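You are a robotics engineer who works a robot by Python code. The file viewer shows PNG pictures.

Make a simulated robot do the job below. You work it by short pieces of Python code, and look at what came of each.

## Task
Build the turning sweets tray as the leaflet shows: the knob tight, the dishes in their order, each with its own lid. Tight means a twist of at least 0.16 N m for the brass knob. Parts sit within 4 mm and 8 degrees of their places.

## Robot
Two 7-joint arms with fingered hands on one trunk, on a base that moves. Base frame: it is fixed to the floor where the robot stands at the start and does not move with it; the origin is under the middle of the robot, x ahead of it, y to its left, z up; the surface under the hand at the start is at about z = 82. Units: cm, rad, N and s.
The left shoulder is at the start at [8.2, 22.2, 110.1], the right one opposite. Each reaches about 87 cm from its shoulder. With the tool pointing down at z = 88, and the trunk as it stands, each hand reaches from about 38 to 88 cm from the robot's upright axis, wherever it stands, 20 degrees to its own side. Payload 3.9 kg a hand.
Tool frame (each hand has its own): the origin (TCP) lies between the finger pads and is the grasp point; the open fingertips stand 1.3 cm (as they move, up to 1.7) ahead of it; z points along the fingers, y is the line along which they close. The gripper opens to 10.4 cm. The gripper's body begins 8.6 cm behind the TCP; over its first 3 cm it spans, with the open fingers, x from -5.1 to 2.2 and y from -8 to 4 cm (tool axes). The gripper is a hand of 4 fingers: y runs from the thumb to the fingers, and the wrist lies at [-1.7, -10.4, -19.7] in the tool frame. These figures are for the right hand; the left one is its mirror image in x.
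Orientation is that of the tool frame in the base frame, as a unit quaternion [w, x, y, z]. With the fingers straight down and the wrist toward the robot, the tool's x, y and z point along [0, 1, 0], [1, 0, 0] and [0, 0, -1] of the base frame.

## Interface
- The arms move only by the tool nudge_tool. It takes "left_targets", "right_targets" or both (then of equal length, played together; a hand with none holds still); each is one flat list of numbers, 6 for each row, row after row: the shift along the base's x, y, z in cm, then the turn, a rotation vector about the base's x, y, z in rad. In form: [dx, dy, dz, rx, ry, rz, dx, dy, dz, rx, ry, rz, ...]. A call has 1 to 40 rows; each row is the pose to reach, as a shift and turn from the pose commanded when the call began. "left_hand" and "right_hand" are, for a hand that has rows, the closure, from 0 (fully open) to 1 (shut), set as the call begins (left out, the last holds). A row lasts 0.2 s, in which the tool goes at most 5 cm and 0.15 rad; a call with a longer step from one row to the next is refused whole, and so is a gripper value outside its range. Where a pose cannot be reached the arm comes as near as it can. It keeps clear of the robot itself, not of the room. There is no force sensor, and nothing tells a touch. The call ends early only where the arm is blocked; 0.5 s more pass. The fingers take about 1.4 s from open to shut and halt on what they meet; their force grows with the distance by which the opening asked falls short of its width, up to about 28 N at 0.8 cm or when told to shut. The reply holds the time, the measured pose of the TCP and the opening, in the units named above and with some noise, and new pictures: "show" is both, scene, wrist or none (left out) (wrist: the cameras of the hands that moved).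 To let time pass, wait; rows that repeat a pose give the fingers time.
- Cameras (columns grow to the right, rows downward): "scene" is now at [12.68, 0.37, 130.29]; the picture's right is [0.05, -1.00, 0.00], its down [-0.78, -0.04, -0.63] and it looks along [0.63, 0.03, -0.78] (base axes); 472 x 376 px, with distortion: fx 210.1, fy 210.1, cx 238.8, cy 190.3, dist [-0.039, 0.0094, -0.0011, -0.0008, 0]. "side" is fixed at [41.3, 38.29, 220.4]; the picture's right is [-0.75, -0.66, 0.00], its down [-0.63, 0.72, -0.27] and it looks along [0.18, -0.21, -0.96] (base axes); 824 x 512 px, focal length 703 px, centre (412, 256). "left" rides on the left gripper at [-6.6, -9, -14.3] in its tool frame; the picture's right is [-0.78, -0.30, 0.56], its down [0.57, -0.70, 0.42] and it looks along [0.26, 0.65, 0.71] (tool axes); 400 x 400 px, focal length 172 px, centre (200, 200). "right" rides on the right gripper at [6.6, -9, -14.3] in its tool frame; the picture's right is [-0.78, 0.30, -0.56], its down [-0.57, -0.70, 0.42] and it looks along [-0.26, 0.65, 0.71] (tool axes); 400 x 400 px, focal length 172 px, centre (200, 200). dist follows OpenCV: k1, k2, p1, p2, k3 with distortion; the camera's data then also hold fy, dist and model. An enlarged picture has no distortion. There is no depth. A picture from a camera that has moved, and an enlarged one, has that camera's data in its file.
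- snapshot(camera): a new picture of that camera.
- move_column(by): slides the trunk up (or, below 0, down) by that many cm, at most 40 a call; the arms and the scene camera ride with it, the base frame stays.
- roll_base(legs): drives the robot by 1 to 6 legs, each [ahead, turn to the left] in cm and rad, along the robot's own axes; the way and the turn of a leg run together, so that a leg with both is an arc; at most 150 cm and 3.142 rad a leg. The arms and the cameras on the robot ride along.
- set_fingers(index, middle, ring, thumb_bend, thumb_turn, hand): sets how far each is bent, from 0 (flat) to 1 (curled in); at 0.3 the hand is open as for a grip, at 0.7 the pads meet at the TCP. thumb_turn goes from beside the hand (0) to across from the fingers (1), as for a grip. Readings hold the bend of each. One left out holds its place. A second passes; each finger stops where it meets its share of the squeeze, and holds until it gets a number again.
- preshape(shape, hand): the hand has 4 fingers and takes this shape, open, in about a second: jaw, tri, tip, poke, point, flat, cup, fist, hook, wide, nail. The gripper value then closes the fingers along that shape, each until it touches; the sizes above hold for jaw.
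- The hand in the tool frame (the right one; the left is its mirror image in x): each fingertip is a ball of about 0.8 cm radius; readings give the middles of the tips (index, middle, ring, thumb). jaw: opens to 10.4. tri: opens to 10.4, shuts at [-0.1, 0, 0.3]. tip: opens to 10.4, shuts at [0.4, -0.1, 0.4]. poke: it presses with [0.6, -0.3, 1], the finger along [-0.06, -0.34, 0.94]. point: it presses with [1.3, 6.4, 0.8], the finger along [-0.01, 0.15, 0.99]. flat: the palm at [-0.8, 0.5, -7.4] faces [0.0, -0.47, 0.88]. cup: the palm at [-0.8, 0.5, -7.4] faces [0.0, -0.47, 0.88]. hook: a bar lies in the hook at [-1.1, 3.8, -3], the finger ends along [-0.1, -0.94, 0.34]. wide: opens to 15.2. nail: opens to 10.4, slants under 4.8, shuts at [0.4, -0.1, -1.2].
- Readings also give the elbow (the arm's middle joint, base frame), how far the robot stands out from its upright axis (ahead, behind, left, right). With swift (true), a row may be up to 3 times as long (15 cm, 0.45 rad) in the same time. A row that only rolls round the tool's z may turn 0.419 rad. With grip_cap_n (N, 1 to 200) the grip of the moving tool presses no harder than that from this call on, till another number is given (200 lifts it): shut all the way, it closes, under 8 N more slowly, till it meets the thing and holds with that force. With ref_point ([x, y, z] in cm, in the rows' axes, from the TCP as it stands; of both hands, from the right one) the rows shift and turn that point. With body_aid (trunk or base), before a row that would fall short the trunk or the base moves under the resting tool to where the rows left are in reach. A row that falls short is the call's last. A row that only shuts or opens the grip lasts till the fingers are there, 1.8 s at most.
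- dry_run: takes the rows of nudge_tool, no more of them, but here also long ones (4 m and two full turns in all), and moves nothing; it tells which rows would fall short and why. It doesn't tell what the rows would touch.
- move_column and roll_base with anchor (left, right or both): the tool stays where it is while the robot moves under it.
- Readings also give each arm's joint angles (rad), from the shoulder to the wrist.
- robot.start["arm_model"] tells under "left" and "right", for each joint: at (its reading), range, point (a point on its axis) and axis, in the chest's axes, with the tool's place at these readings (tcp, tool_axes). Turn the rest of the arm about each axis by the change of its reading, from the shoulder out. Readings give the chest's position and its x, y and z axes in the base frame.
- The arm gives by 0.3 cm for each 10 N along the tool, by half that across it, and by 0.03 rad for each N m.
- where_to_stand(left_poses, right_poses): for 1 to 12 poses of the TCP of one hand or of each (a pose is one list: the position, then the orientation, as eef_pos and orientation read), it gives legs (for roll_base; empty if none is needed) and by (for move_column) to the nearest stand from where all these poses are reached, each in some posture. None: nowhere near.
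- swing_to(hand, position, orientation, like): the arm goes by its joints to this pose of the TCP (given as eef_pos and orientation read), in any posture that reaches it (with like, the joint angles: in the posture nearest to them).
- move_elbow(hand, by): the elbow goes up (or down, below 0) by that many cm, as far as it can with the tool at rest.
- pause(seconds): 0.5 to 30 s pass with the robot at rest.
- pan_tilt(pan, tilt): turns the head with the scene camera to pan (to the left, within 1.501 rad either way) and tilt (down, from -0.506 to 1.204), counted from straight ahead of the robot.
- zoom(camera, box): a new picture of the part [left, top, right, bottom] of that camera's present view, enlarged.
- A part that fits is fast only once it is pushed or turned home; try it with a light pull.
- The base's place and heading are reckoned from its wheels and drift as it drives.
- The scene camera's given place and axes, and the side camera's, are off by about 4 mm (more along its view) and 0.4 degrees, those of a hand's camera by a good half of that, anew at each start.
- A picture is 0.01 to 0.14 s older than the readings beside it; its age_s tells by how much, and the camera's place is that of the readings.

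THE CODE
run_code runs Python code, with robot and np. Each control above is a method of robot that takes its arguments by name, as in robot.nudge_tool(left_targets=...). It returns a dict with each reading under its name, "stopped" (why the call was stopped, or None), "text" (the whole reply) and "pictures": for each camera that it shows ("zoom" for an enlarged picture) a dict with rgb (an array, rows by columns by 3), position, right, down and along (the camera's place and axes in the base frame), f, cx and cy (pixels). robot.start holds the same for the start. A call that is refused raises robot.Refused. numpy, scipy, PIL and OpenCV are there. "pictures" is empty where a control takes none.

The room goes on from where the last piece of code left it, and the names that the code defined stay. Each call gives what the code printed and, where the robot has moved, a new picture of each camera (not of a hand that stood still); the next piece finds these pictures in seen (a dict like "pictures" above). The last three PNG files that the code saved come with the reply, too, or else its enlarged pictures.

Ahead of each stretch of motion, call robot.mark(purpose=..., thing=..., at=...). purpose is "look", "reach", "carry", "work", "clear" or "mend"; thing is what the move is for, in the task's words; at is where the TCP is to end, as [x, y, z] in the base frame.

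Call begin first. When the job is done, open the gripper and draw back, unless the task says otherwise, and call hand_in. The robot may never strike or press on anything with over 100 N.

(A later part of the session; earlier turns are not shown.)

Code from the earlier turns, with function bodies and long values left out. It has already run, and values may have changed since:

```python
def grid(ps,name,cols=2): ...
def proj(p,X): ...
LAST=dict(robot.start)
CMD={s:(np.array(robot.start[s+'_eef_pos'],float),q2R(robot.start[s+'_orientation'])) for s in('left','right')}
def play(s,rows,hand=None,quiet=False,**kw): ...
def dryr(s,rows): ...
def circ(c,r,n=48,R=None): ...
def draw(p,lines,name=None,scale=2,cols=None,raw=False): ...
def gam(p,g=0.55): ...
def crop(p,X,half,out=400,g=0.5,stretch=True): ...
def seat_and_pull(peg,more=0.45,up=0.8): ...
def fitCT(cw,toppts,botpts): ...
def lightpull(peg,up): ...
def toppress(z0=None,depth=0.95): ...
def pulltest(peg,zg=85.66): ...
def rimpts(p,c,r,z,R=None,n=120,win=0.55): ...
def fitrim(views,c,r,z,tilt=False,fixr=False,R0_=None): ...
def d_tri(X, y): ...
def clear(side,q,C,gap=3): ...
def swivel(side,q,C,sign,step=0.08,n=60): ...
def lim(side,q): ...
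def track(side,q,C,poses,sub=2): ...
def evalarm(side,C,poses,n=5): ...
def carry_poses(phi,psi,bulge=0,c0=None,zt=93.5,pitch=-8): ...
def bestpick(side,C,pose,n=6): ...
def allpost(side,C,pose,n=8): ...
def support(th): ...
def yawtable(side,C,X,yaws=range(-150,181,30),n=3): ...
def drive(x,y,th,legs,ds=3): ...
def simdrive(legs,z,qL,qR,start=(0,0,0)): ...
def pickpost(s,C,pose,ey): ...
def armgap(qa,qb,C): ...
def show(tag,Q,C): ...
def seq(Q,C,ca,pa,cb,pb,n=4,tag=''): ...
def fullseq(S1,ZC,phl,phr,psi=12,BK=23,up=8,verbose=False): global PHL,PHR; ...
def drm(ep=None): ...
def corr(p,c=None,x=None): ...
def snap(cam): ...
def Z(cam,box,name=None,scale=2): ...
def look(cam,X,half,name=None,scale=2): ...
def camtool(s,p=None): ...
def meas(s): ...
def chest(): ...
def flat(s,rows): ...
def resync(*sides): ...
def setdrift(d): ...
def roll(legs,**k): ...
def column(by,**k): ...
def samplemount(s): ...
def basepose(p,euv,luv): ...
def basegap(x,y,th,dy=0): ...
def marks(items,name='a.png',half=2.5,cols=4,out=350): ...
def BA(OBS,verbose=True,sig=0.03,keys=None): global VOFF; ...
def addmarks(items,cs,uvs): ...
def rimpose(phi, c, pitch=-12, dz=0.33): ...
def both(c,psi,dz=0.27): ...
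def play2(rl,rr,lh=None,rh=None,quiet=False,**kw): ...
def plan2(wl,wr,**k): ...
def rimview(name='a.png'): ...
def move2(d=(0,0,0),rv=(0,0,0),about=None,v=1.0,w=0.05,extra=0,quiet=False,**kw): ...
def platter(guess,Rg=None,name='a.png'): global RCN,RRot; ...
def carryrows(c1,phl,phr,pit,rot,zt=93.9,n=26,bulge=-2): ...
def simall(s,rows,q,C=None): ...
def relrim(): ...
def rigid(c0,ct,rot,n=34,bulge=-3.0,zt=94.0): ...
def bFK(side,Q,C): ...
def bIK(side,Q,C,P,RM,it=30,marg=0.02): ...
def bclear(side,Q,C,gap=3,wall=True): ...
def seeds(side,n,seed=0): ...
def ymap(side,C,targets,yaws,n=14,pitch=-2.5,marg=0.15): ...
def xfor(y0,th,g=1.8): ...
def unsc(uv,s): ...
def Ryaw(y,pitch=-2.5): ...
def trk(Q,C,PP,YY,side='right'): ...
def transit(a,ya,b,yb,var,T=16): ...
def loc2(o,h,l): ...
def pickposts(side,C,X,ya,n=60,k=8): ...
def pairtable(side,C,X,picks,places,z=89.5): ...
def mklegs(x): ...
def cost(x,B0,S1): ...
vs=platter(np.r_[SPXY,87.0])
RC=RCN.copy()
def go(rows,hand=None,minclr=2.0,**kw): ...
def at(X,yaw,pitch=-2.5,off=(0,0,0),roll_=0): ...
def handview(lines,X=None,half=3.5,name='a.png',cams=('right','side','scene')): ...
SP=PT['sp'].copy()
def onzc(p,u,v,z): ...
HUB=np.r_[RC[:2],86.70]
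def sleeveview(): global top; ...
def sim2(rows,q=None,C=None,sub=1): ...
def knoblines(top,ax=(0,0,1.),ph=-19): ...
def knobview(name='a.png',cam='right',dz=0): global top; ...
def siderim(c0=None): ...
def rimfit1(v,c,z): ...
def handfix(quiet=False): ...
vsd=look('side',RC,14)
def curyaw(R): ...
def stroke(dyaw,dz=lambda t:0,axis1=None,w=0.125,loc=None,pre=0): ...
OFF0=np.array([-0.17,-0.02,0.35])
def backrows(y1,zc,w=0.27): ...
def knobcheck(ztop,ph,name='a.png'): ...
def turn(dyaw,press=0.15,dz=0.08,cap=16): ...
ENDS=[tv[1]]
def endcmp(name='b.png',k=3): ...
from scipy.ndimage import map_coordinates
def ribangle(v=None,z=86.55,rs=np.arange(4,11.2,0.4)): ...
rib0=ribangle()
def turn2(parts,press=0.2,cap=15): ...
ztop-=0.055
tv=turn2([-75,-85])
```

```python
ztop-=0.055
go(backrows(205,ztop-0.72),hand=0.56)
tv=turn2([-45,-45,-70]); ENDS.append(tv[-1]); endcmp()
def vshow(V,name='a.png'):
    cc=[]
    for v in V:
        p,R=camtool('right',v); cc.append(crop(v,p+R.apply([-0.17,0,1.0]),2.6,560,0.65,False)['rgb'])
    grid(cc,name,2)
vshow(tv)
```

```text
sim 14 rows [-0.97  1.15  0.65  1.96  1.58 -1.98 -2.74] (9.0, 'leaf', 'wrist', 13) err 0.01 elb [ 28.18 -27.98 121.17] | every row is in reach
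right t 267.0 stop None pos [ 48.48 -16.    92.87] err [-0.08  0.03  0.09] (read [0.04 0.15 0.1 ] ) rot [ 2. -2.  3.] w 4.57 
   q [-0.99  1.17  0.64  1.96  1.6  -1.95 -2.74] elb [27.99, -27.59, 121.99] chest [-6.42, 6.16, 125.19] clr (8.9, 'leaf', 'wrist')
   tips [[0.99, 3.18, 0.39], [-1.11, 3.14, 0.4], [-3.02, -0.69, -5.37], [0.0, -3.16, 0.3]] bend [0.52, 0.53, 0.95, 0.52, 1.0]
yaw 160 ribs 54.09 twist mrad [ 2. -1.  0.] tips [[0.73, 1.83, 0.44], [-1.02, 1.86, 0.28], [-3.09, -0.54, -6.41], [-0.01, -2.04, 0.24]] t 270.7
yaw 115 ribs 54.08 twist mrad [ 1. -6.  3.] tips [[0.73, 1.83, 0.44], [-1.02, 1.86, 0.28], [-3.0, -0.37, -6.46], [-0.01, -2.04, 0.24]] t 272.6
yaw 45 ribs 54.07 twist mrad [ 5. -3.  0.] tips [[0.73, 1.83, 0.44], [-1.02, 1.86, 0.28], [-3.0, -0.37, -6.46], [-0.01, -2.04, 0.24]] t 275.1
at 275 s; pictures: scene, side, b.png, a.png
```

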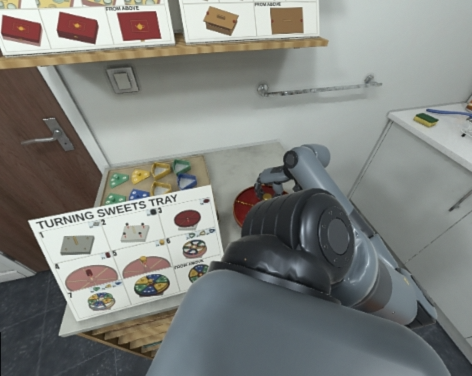

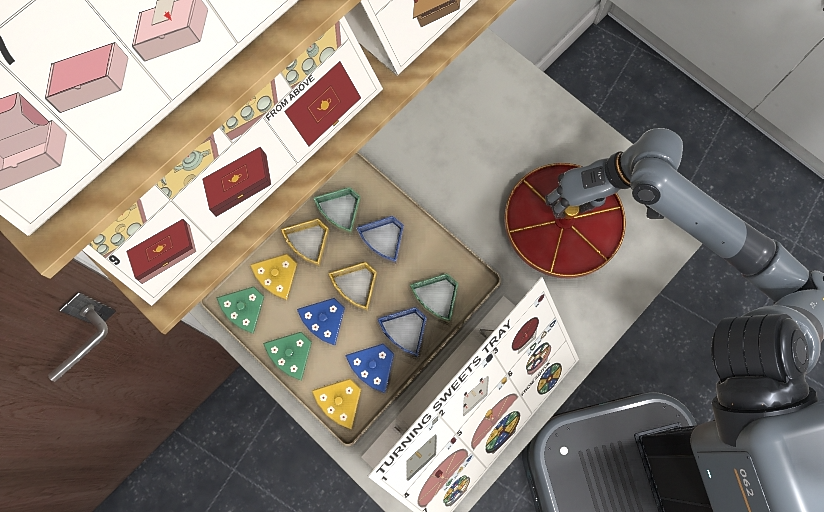

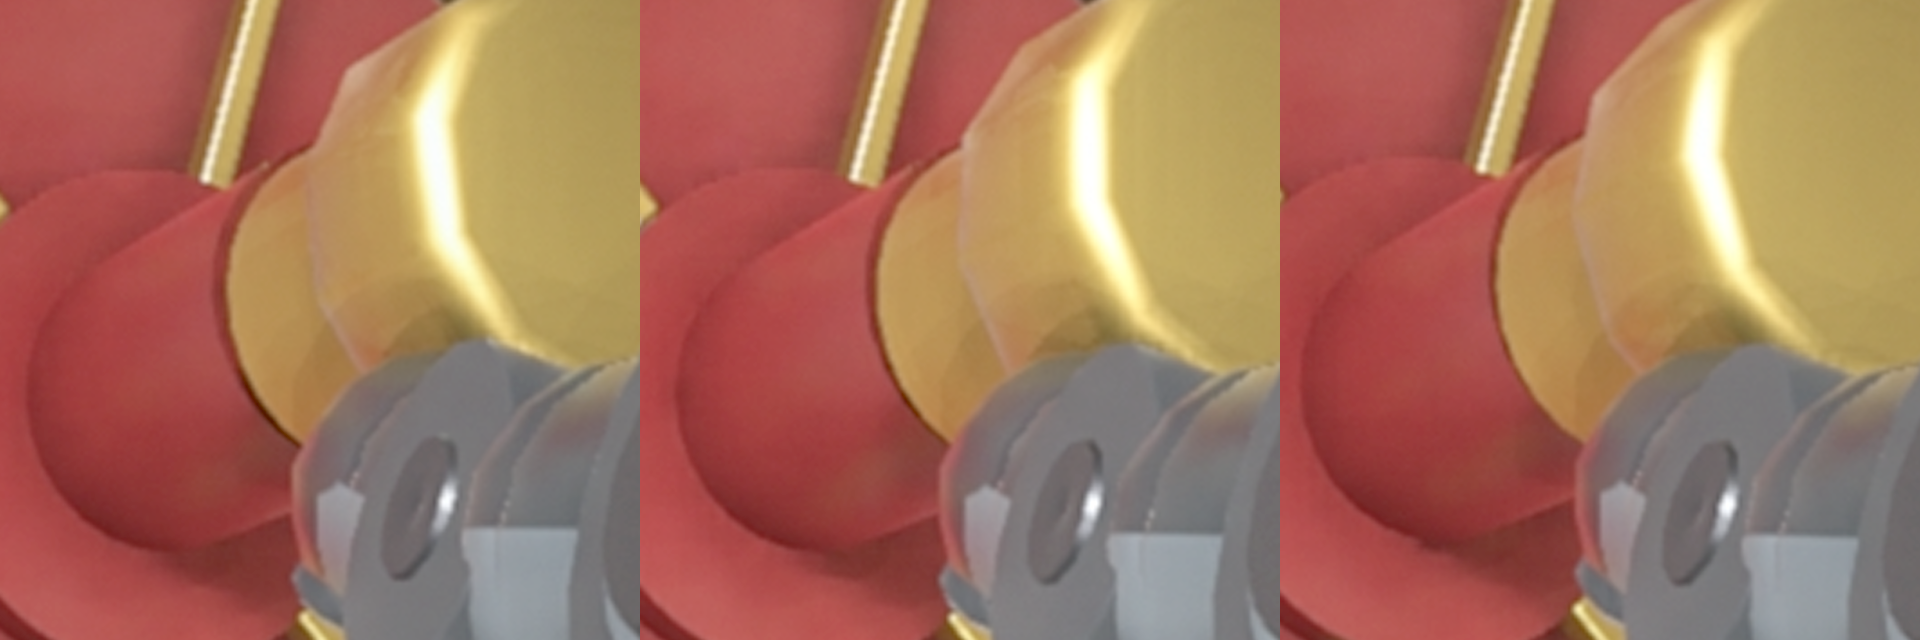

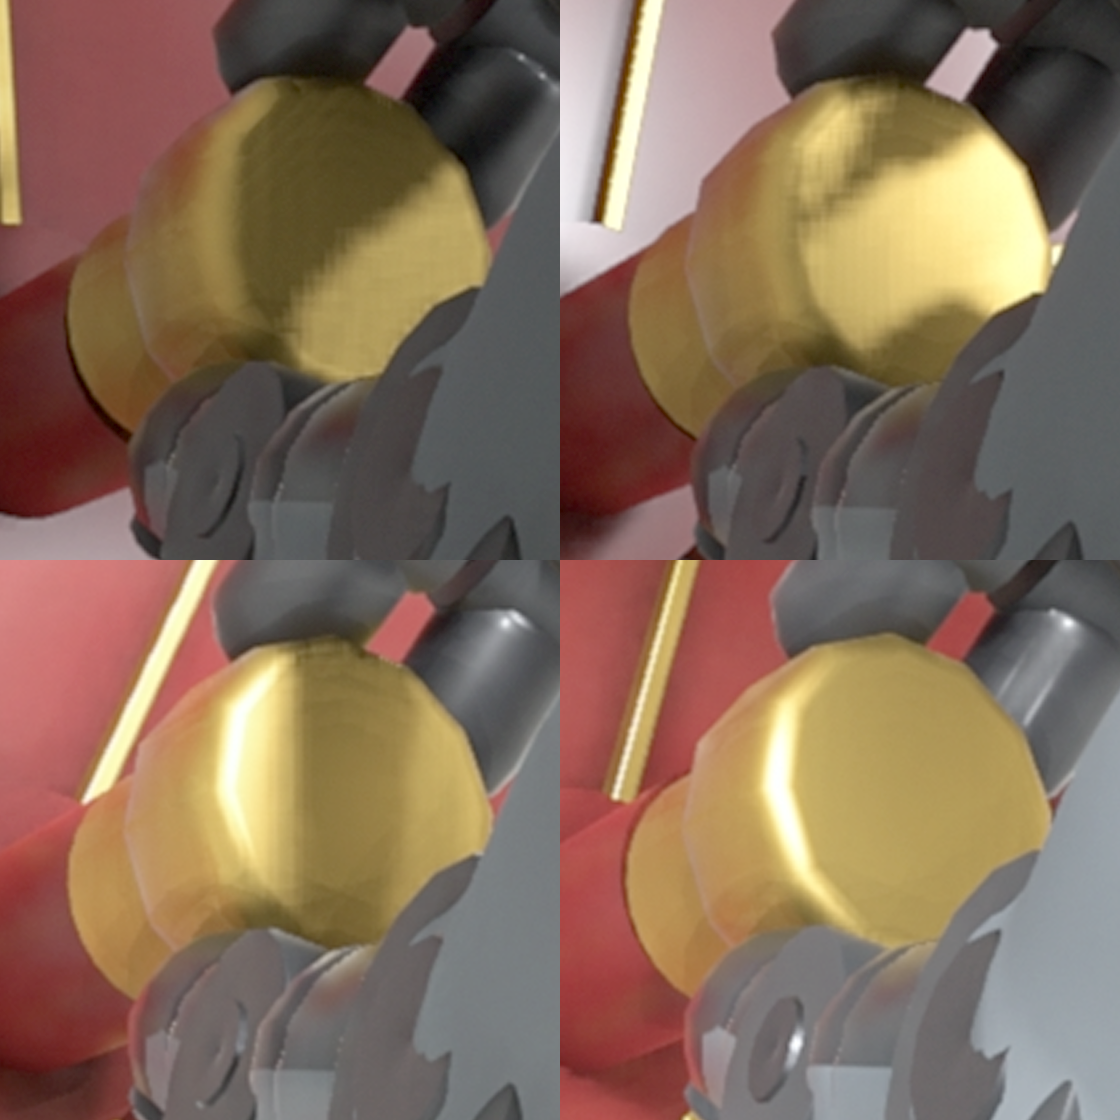

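```python
ztop-=0.055
go(backrows(200,ztop-0.72),hand=0.56)
tv=turn2([-45,-45],press=0.25); vshow(tv)
```

```text
sim 14 rows [-0.95  1.13  0.65  1.94  1.61 -1.98 -2.68] (10.0, 'leaf', 'wrist', 13) err 0.01 elb [ 28.01 -27.89 120.7 ] | every row is in reach
right t 278.1 stop None pos [ 48.31 -16.17  92.74] err [-0.24 -0.14  0.01] (read [-0.27  0.09  0.02] ) rot [-1.  6. -0.] w 4.57 
   q [-1.    1.18  0.66  1.93  1.66 -1.94 -2.68] elb [28.24, -27.96, 121.86] chest [-6.42, 6.08, 124.87] clr (10.0, 'leaf', 'wrist')
   tips [[1.04, 3.03, 0.44], [-0.99, 3.02, 0.41], [-3.07, -0.75, -5.4], [-0.02, -3.12, 0.28]] bend [0.53, 0.53, 0.95, 0.53, 1.0]
yaw 155 ribs 54.09 twist mrad [-3. -1.  1.] tips [[0.85, 1.9, 0.31], [-1.11, 1.8, 0.34], [-2.98, -0.45, -6.45], [-0.02, -2.12, 0.21]] t 281.5
yaw 110 ribs 54.08 twist mrad [2. 2. 3.] tips [[0.8, 1.76, 0.43], [-1.11, 1.8, 0.34], [-2.98, -0.45, -6.45], [-0.02, -2.12, 0.21]] t 283.3
at 283 s; pictures: scene, right, side, a.png
```

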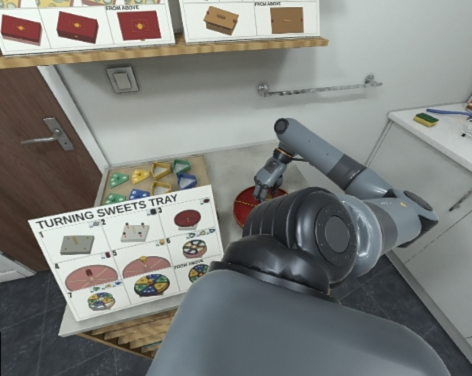

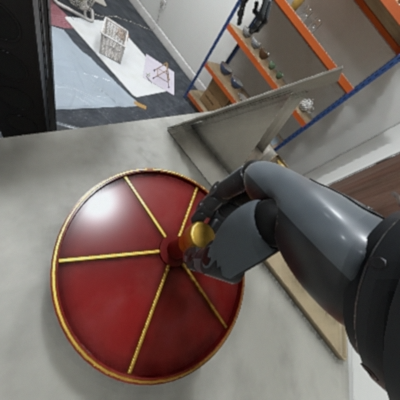

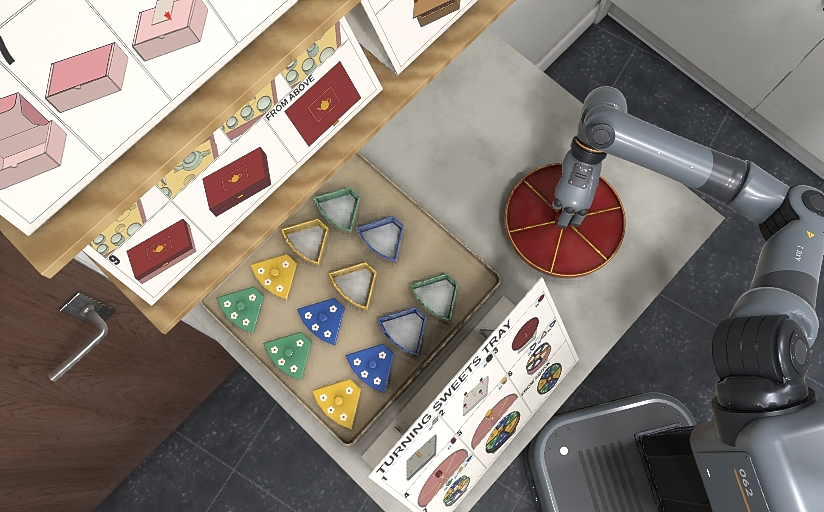

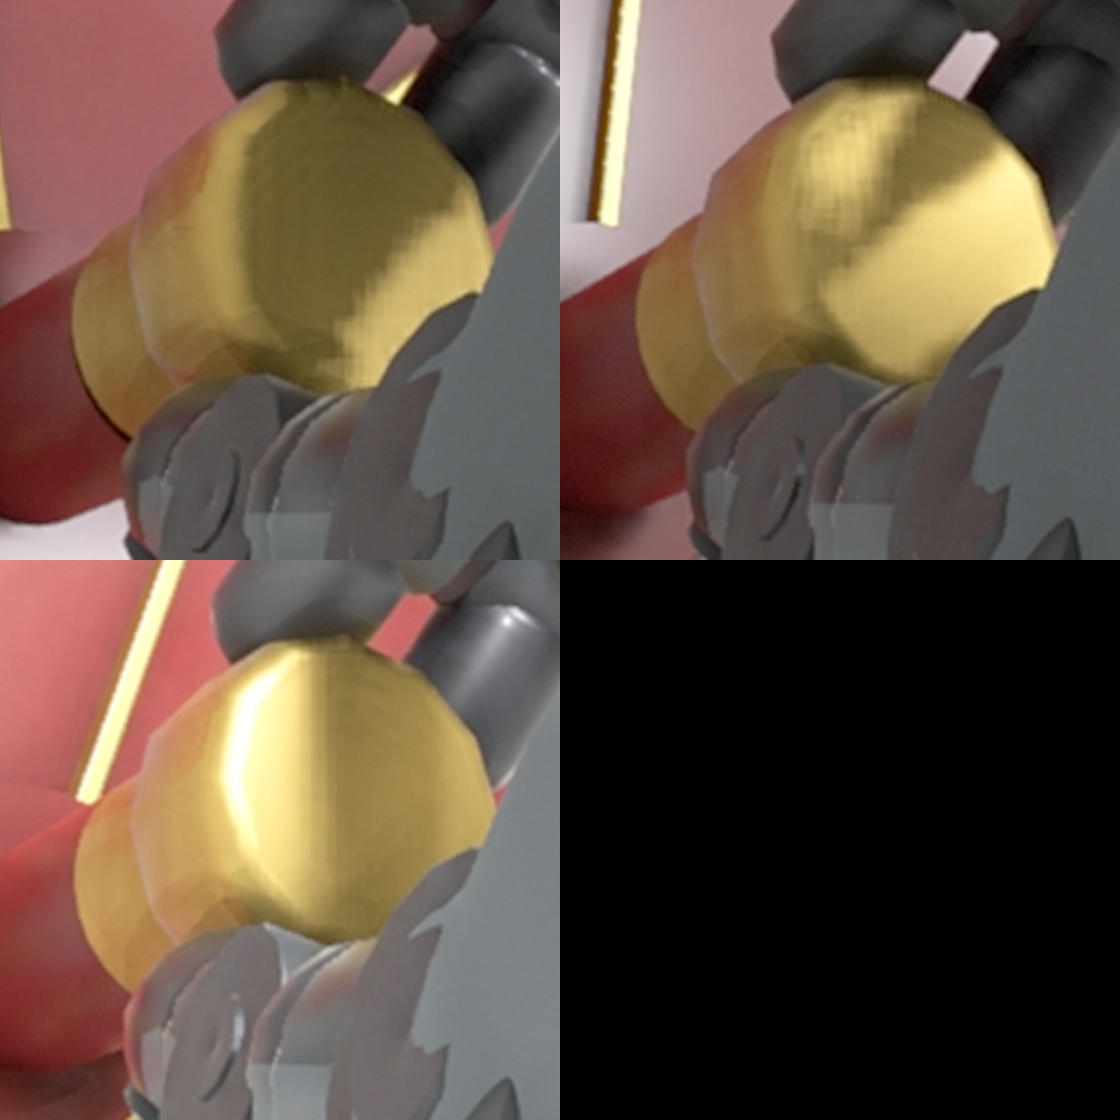

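```python
def turnmore(parts,V):
    for dy in parts:
        rows=stroke(dy,lambda t:0.1*dy/360*t,loc=OFF0,w=0.14); assert dryr('right',rows).startswith('every'); play('right',rows,quiet=True)
        V.append(look('right',SP+[0,0,0.3],5)); ra=ribangle(); pc,Rc=camtool('right')
        print('yaw',round(curyaw(CMD['right'][1])%360),'ribs',round(ra,2),'twist mrad',np.round((Rc*CMD['right'][1].inv()).as_rotvec()*1000,0),'tips',LAST['right_fingertips'],'t',LAST['time'])
        if abs((ra-rib0+30)%60-30)>2: print('platter turned'); break
turnmore([-70],tv); vshow(tv); ENDS.append(tv[-1]); endcmp()
```

```text
yaw 40 ribs 54.07 twist mrad [ 1. -2. -0.] tips [[0.82, 1.74, 0.34], [-1.11, 1.8, 0.34], [-2.98, -0.45, -6.45], [-0.07, -2.06, 0.34]] t 285.8
at 286 s; pictures: scene, right, side, a.png, b.png
```

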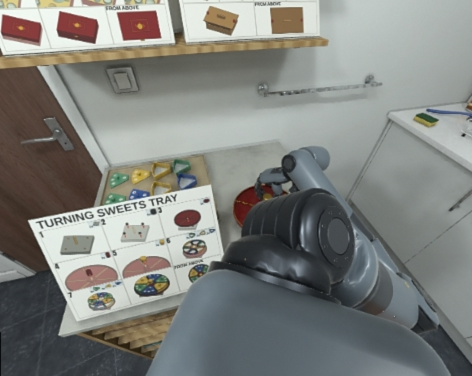

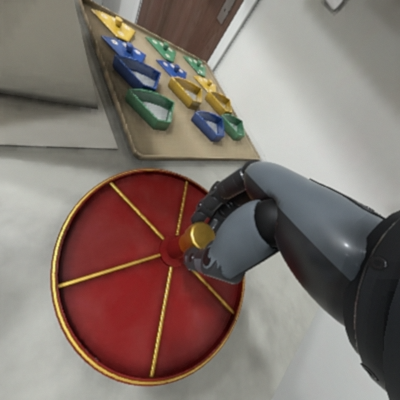

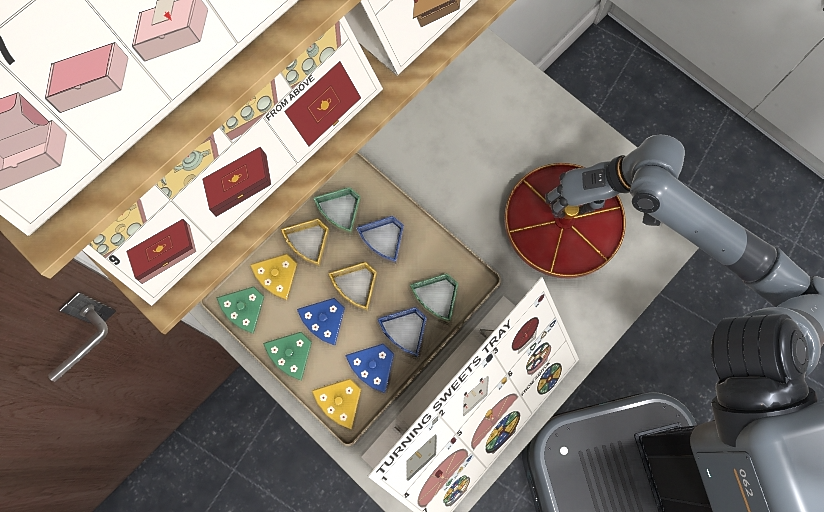

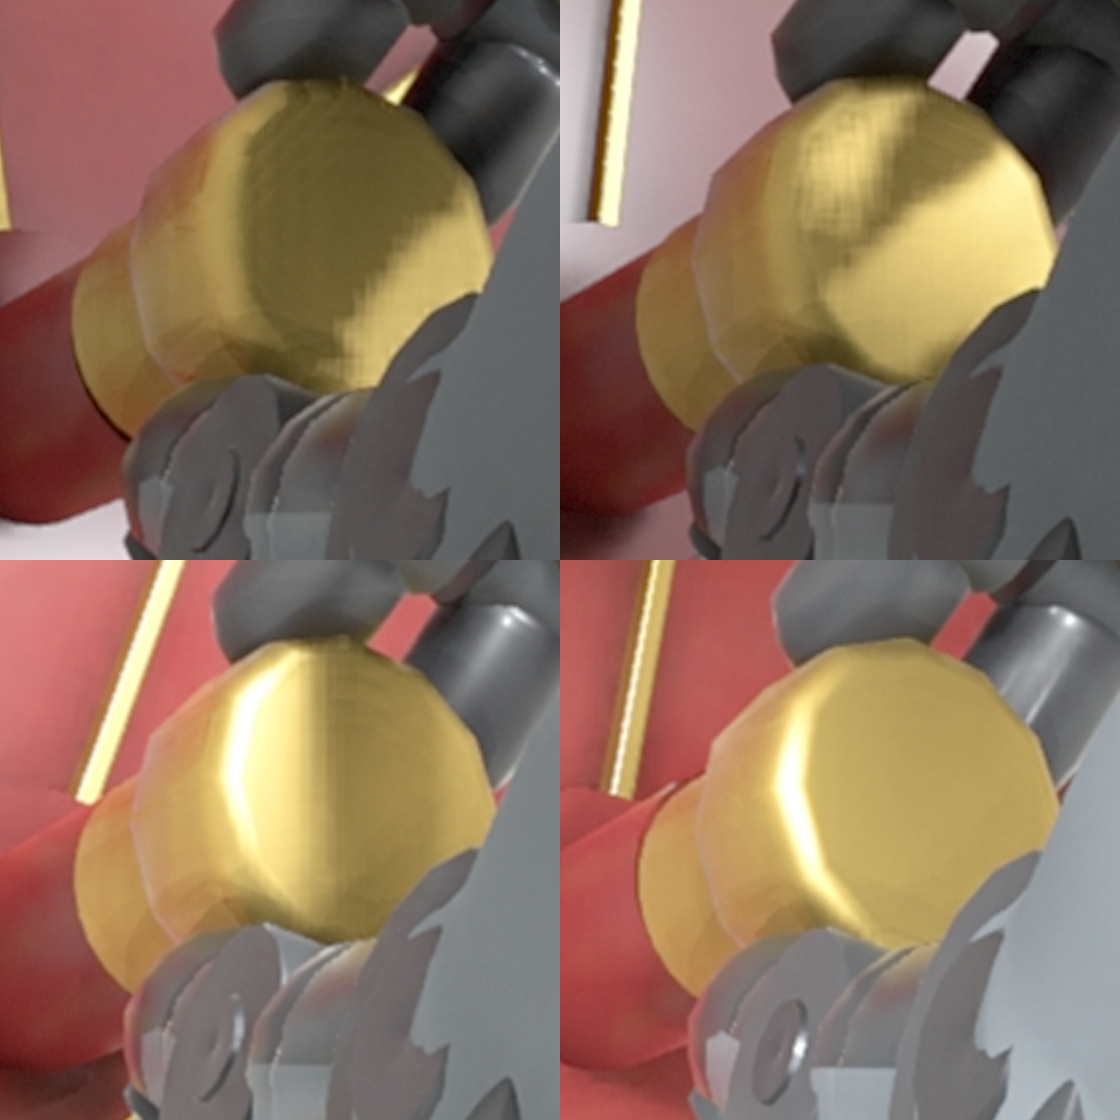

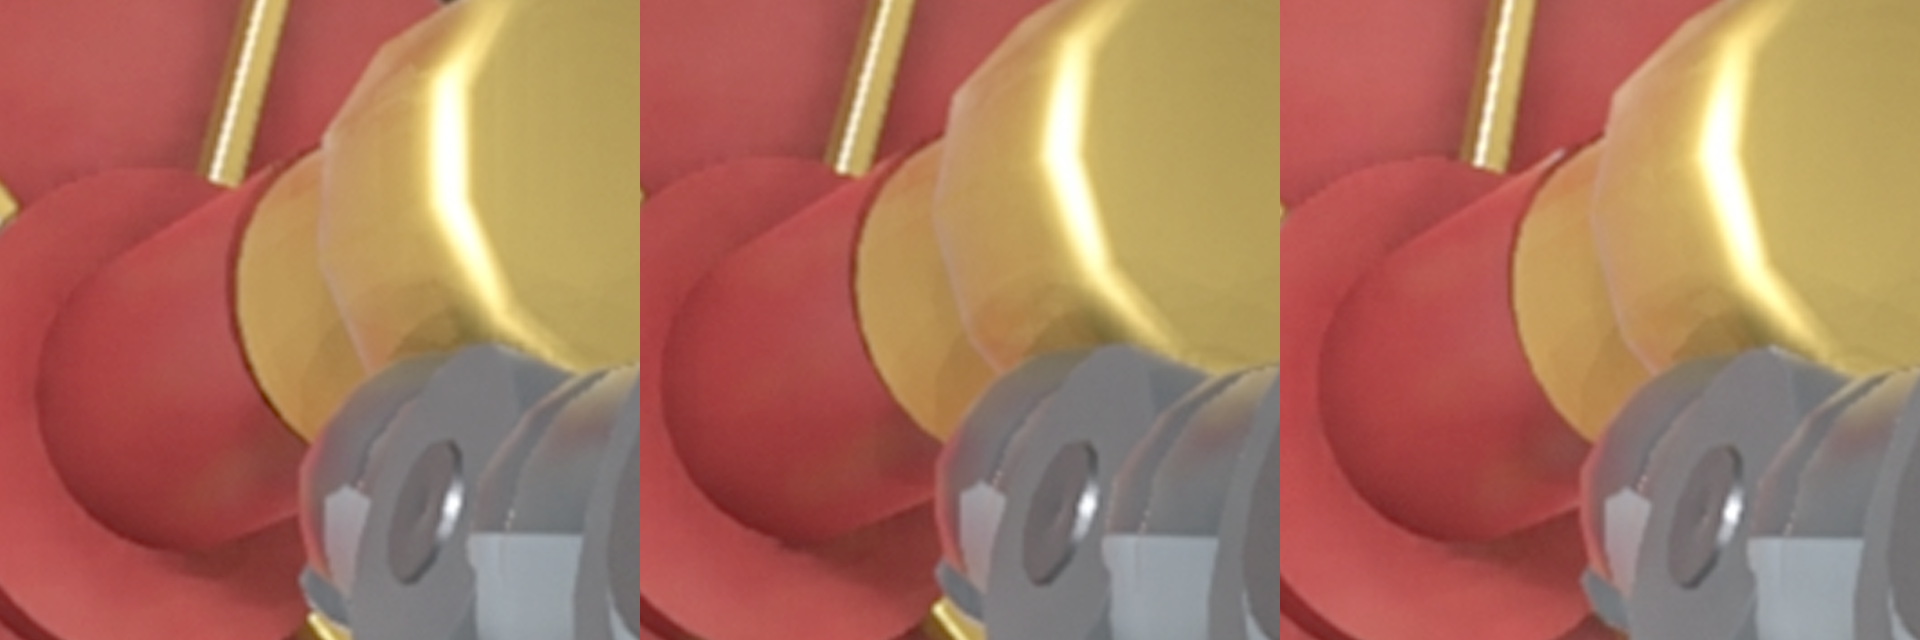

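```python
ztop-=0.055
go(backrows(200,ztop-0.72),hand=0.56)
tv=turn2([-45,-45],press=0.25); vshow(tv)
```

```text
sim 14 rows [-0.95  1.13  0.65  1.93  1.61 -1.98 -2.68] (10.0, 'leaf', 'wrist', 13) err 0.01 elb [ 27.93 -27.81 120.55] | every row is in reach
right t 289.0 stop None pos [ 48.5  -16.2   92.63] err [-0.05 -0.17 -0.04] (read [-0.01  0.11  0.  ] ) rot [ 1.  2. -0.] w 4.58 
   q [-0.99  1.17  0.66  1.93  1.65 -1.94 -2.68] elb [28.07, -27.78, 122.1] chest [-6.41, 6.11, 124.9] clr (10.0, 'leaf', 'wrist')
   tips [[1.05, 3.02, 0.41], [-1.16, 2.94, 0.42], [-3.01, -0.64, -5.39], [0.02, -3.24, 0.25]] bend [0.53, 0.53, 0.95, 0.52, 1.0]
yaw 155 ribs 54.08 twist mrad [-1. -3. -2.] tips [[0.77, 1.86, 0.36], [-1.12, 1.82, 0.36], [-3.01, -0.5, -6.36], [0.0, -2.01, 0.29]] t 292.5
yaw 110 ribs 54.08 twist mrad [-2. -2. -0.] tips [[0.77, 1.86, 0.36], [-1.12, 1.82, 0.36], [-3.02, -0.36, -6.42], [-0.02, -2.09, 0.36]] t 294.3
at 294 s; pictures: scene, right, side, a.png
```

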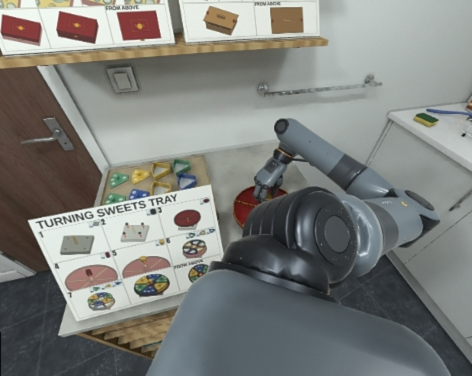

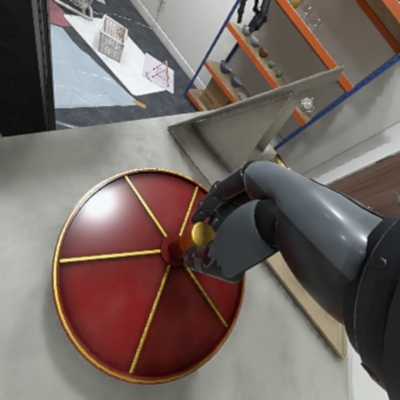

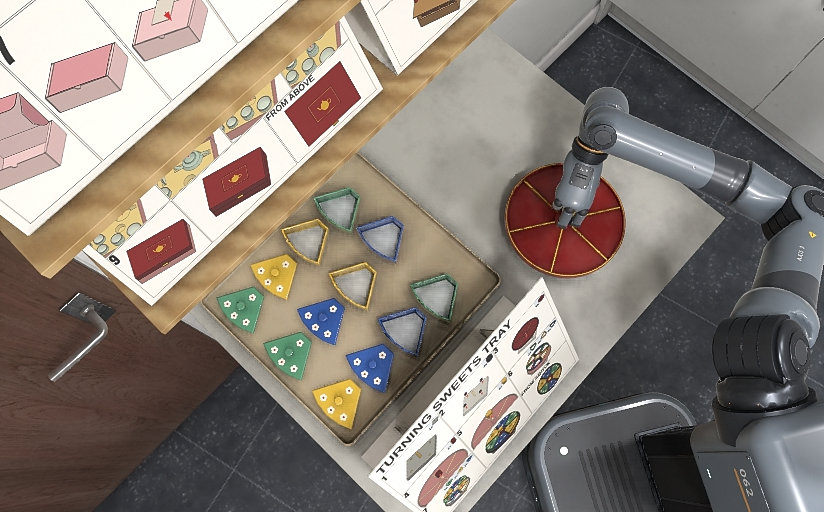

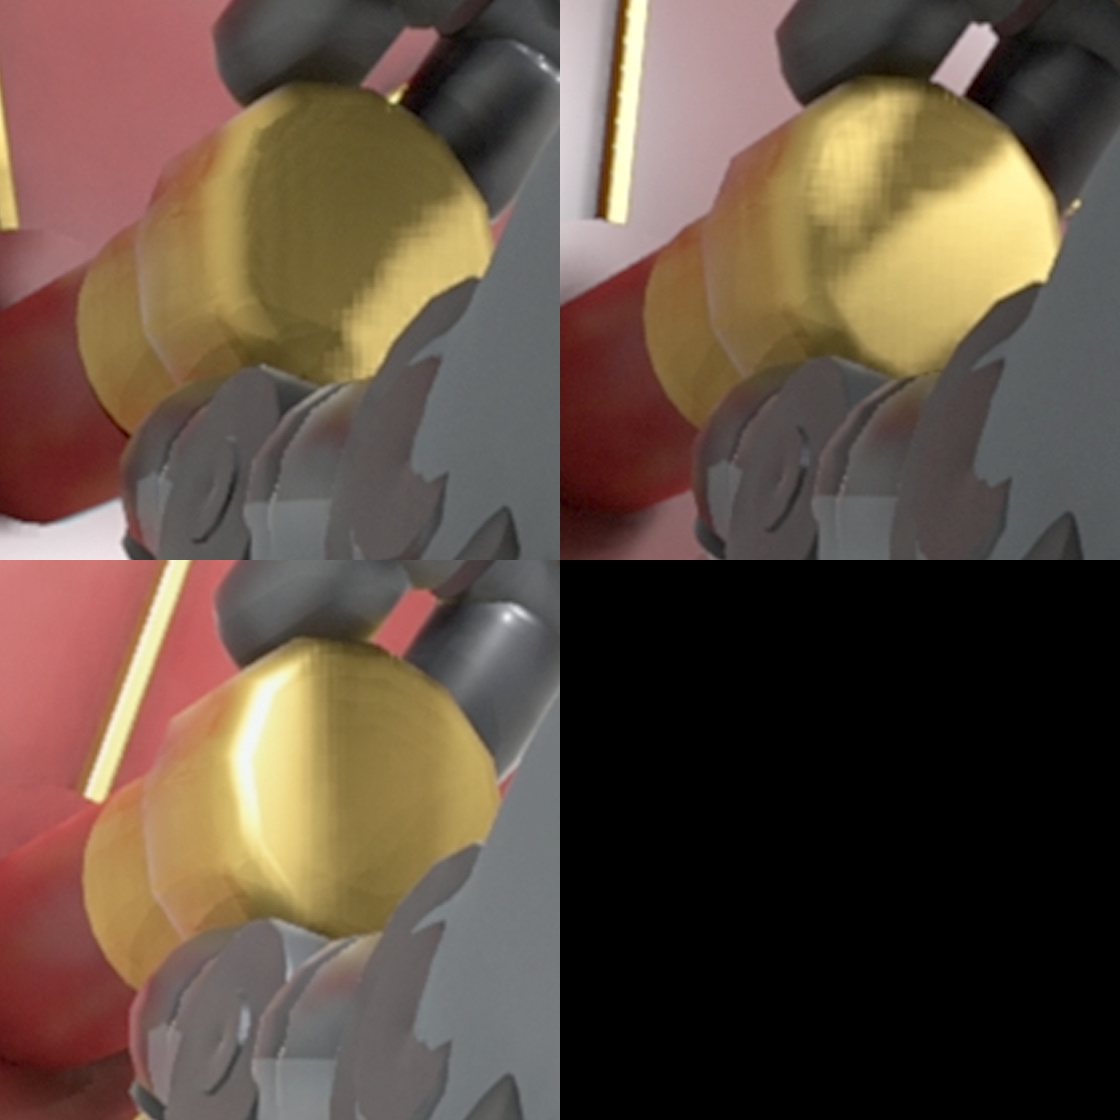

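```python
def platecorners(z): return np.array([np.r_[loc2(SP,-2.8,(8*a,8*b)),z] for a,b in[(1,1),(-1,1),(-1,-1),(1,-1),(1,1)]])
v=look('side',(48,-8,84),11); v2=look('left',(45,-12,84),16)
c=gam(v,0.55); 
grid([draw(c,[platecorners(82.1),platecorners(84.3)],scale=2)],'a.png',1)
p,R=handfix(); vv_=look('right',SP+[0,0,0.3],5); pc,Rc=camtool('right',vv_); d=pc-p
cc=crop(vv_,SP+[0,0,0.3],3.4,900,0.65,False)
draw(cc,[l+d for l in knoblines(np.r_[SP[:2],93.05],ph=curyaw(R)-6)+[circ(np.r_[SP[:2],86.7],1.18,48),circ(HUB,2,64)]],'b.png',1)
```

```text
handfix n 35 rms 0.026 shift [0.06 0.1  0.03] vs cmd [-0.12 -0.04  0.19]
at 294 s; pictures: a.png, b.png
```

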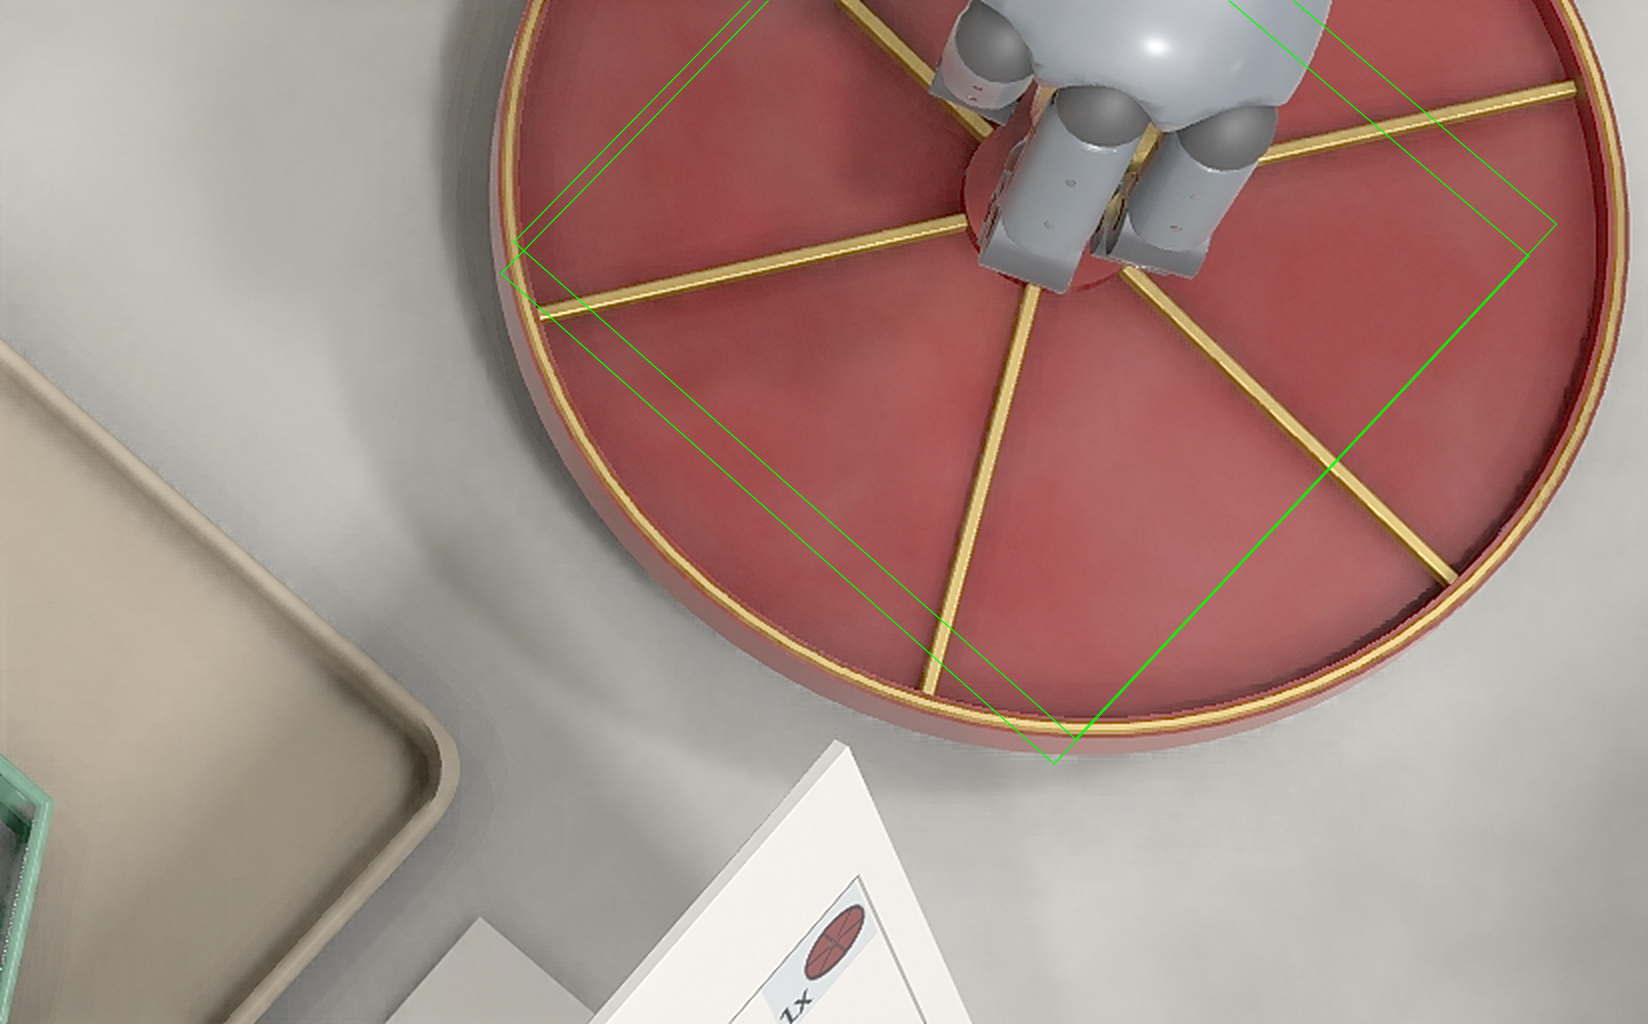

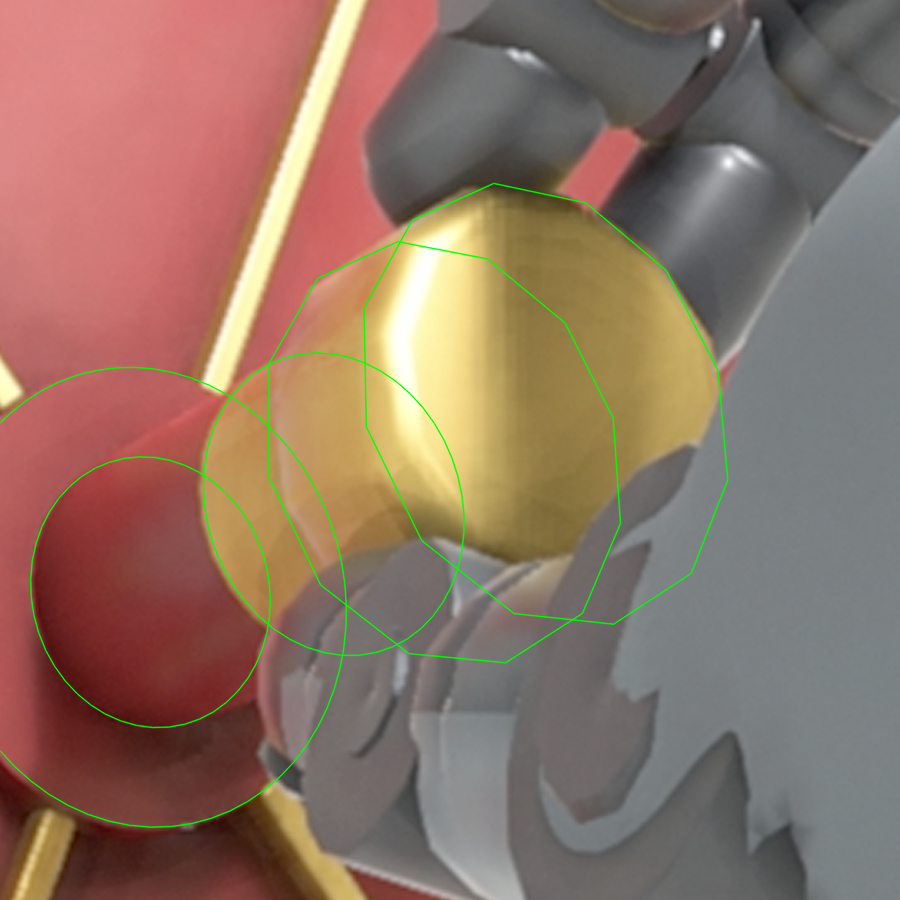

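```python
v=look('scene',(43,-8,84),9); draw(gam(v,0.6),[platecorners(82.1),platecorners(84.3)],'a.png',3)
cc=[crop(vs[0],(40.8,-7.5,82.2),3,500,0.55,False)['rgb'],crop(look('side',(40.8,-7.5,82.2),4),(40.8,-7.5,82.2),3,500,0.55,False)['rgb'],draw(crop(vs[1],(40.1,-23.5,83),4,500,0.55,False),[platecorners(82.1),platecorners(84.3)],scale=1)]
grid(cc,'b.png',3)
```

```text
at 294 s; pictures: a.png, b.png
```

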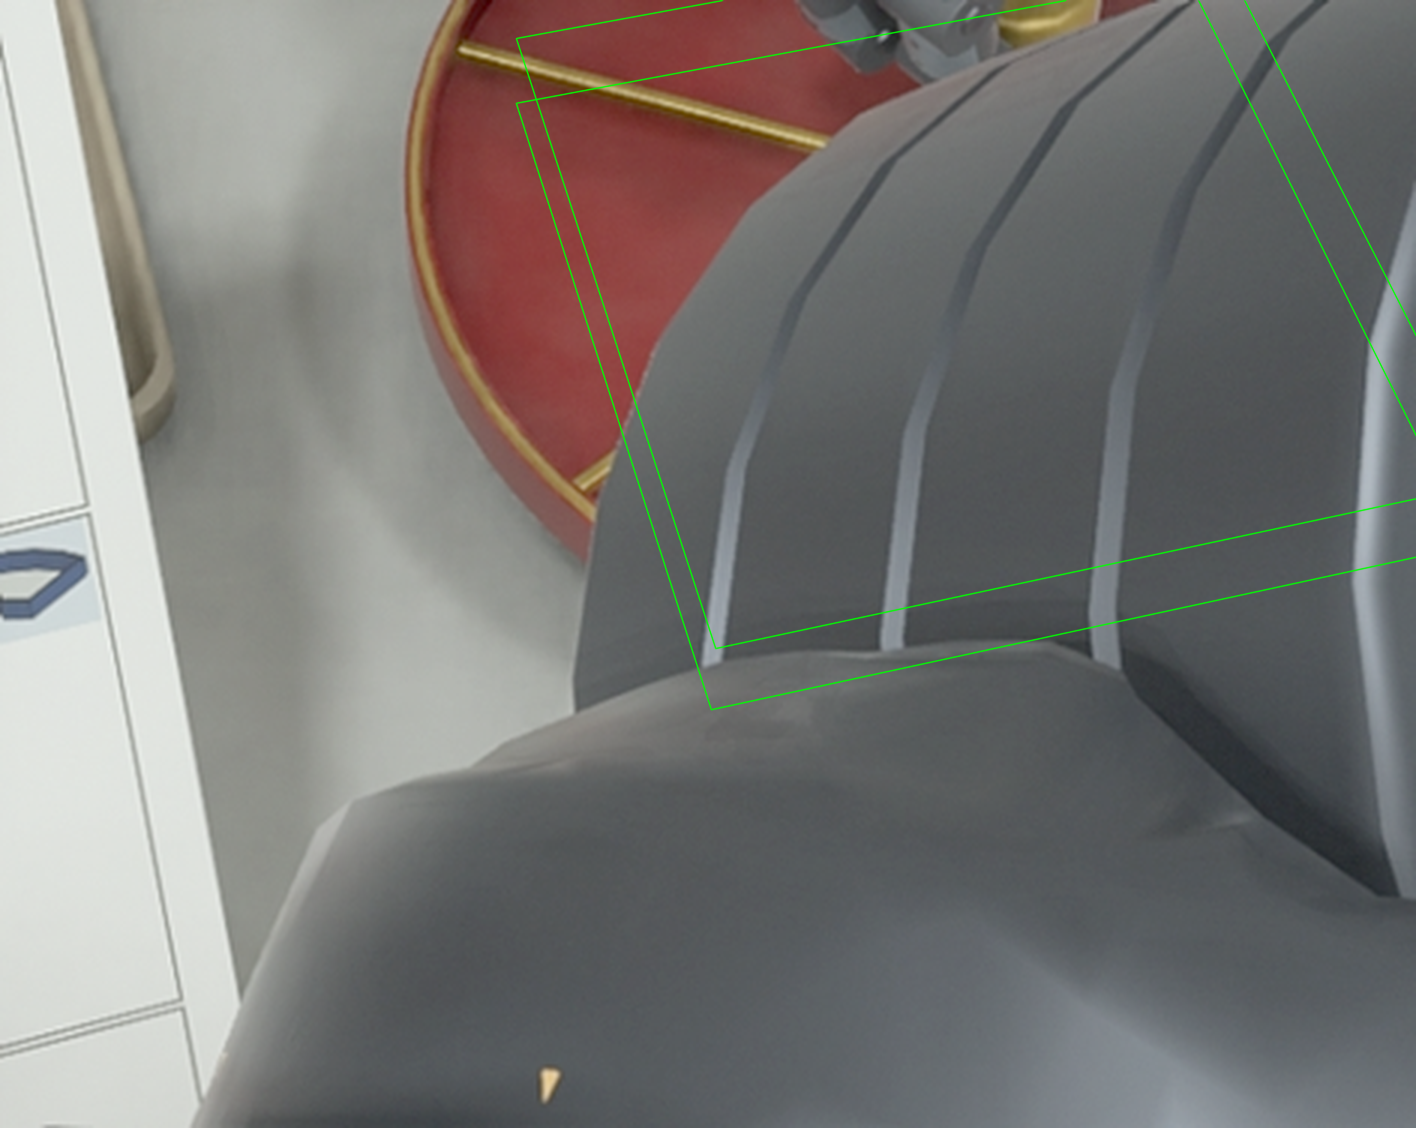

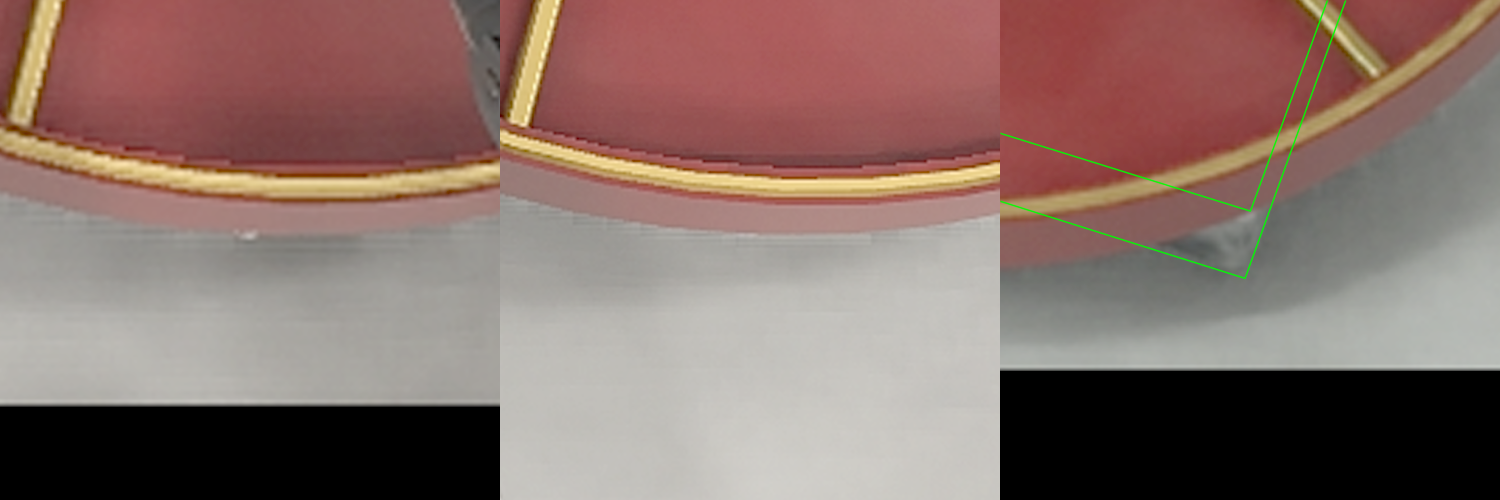

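```python
vn=look('side',RC,14); X=(40.8,-7.5,82.2)
cc=[crop(v,X,1.6,500,0.7,False)['rgb'] for v in(vs[0],vsd,vn)]
vz=look('side',X,1.5); cc.append(crop(vz,X,1.6,500,0.7,False)['rgb'])
grid(cc,'a.png',4)
pl_=look('left',(44,-10,84),14); draw(gam(pl_,0.7),[platecorners(82.1),platecorners(84.3),circ(RC,11.79,100)],'b.png',2)
```

```text
at 294 s; pictures: a.png, b.png
```

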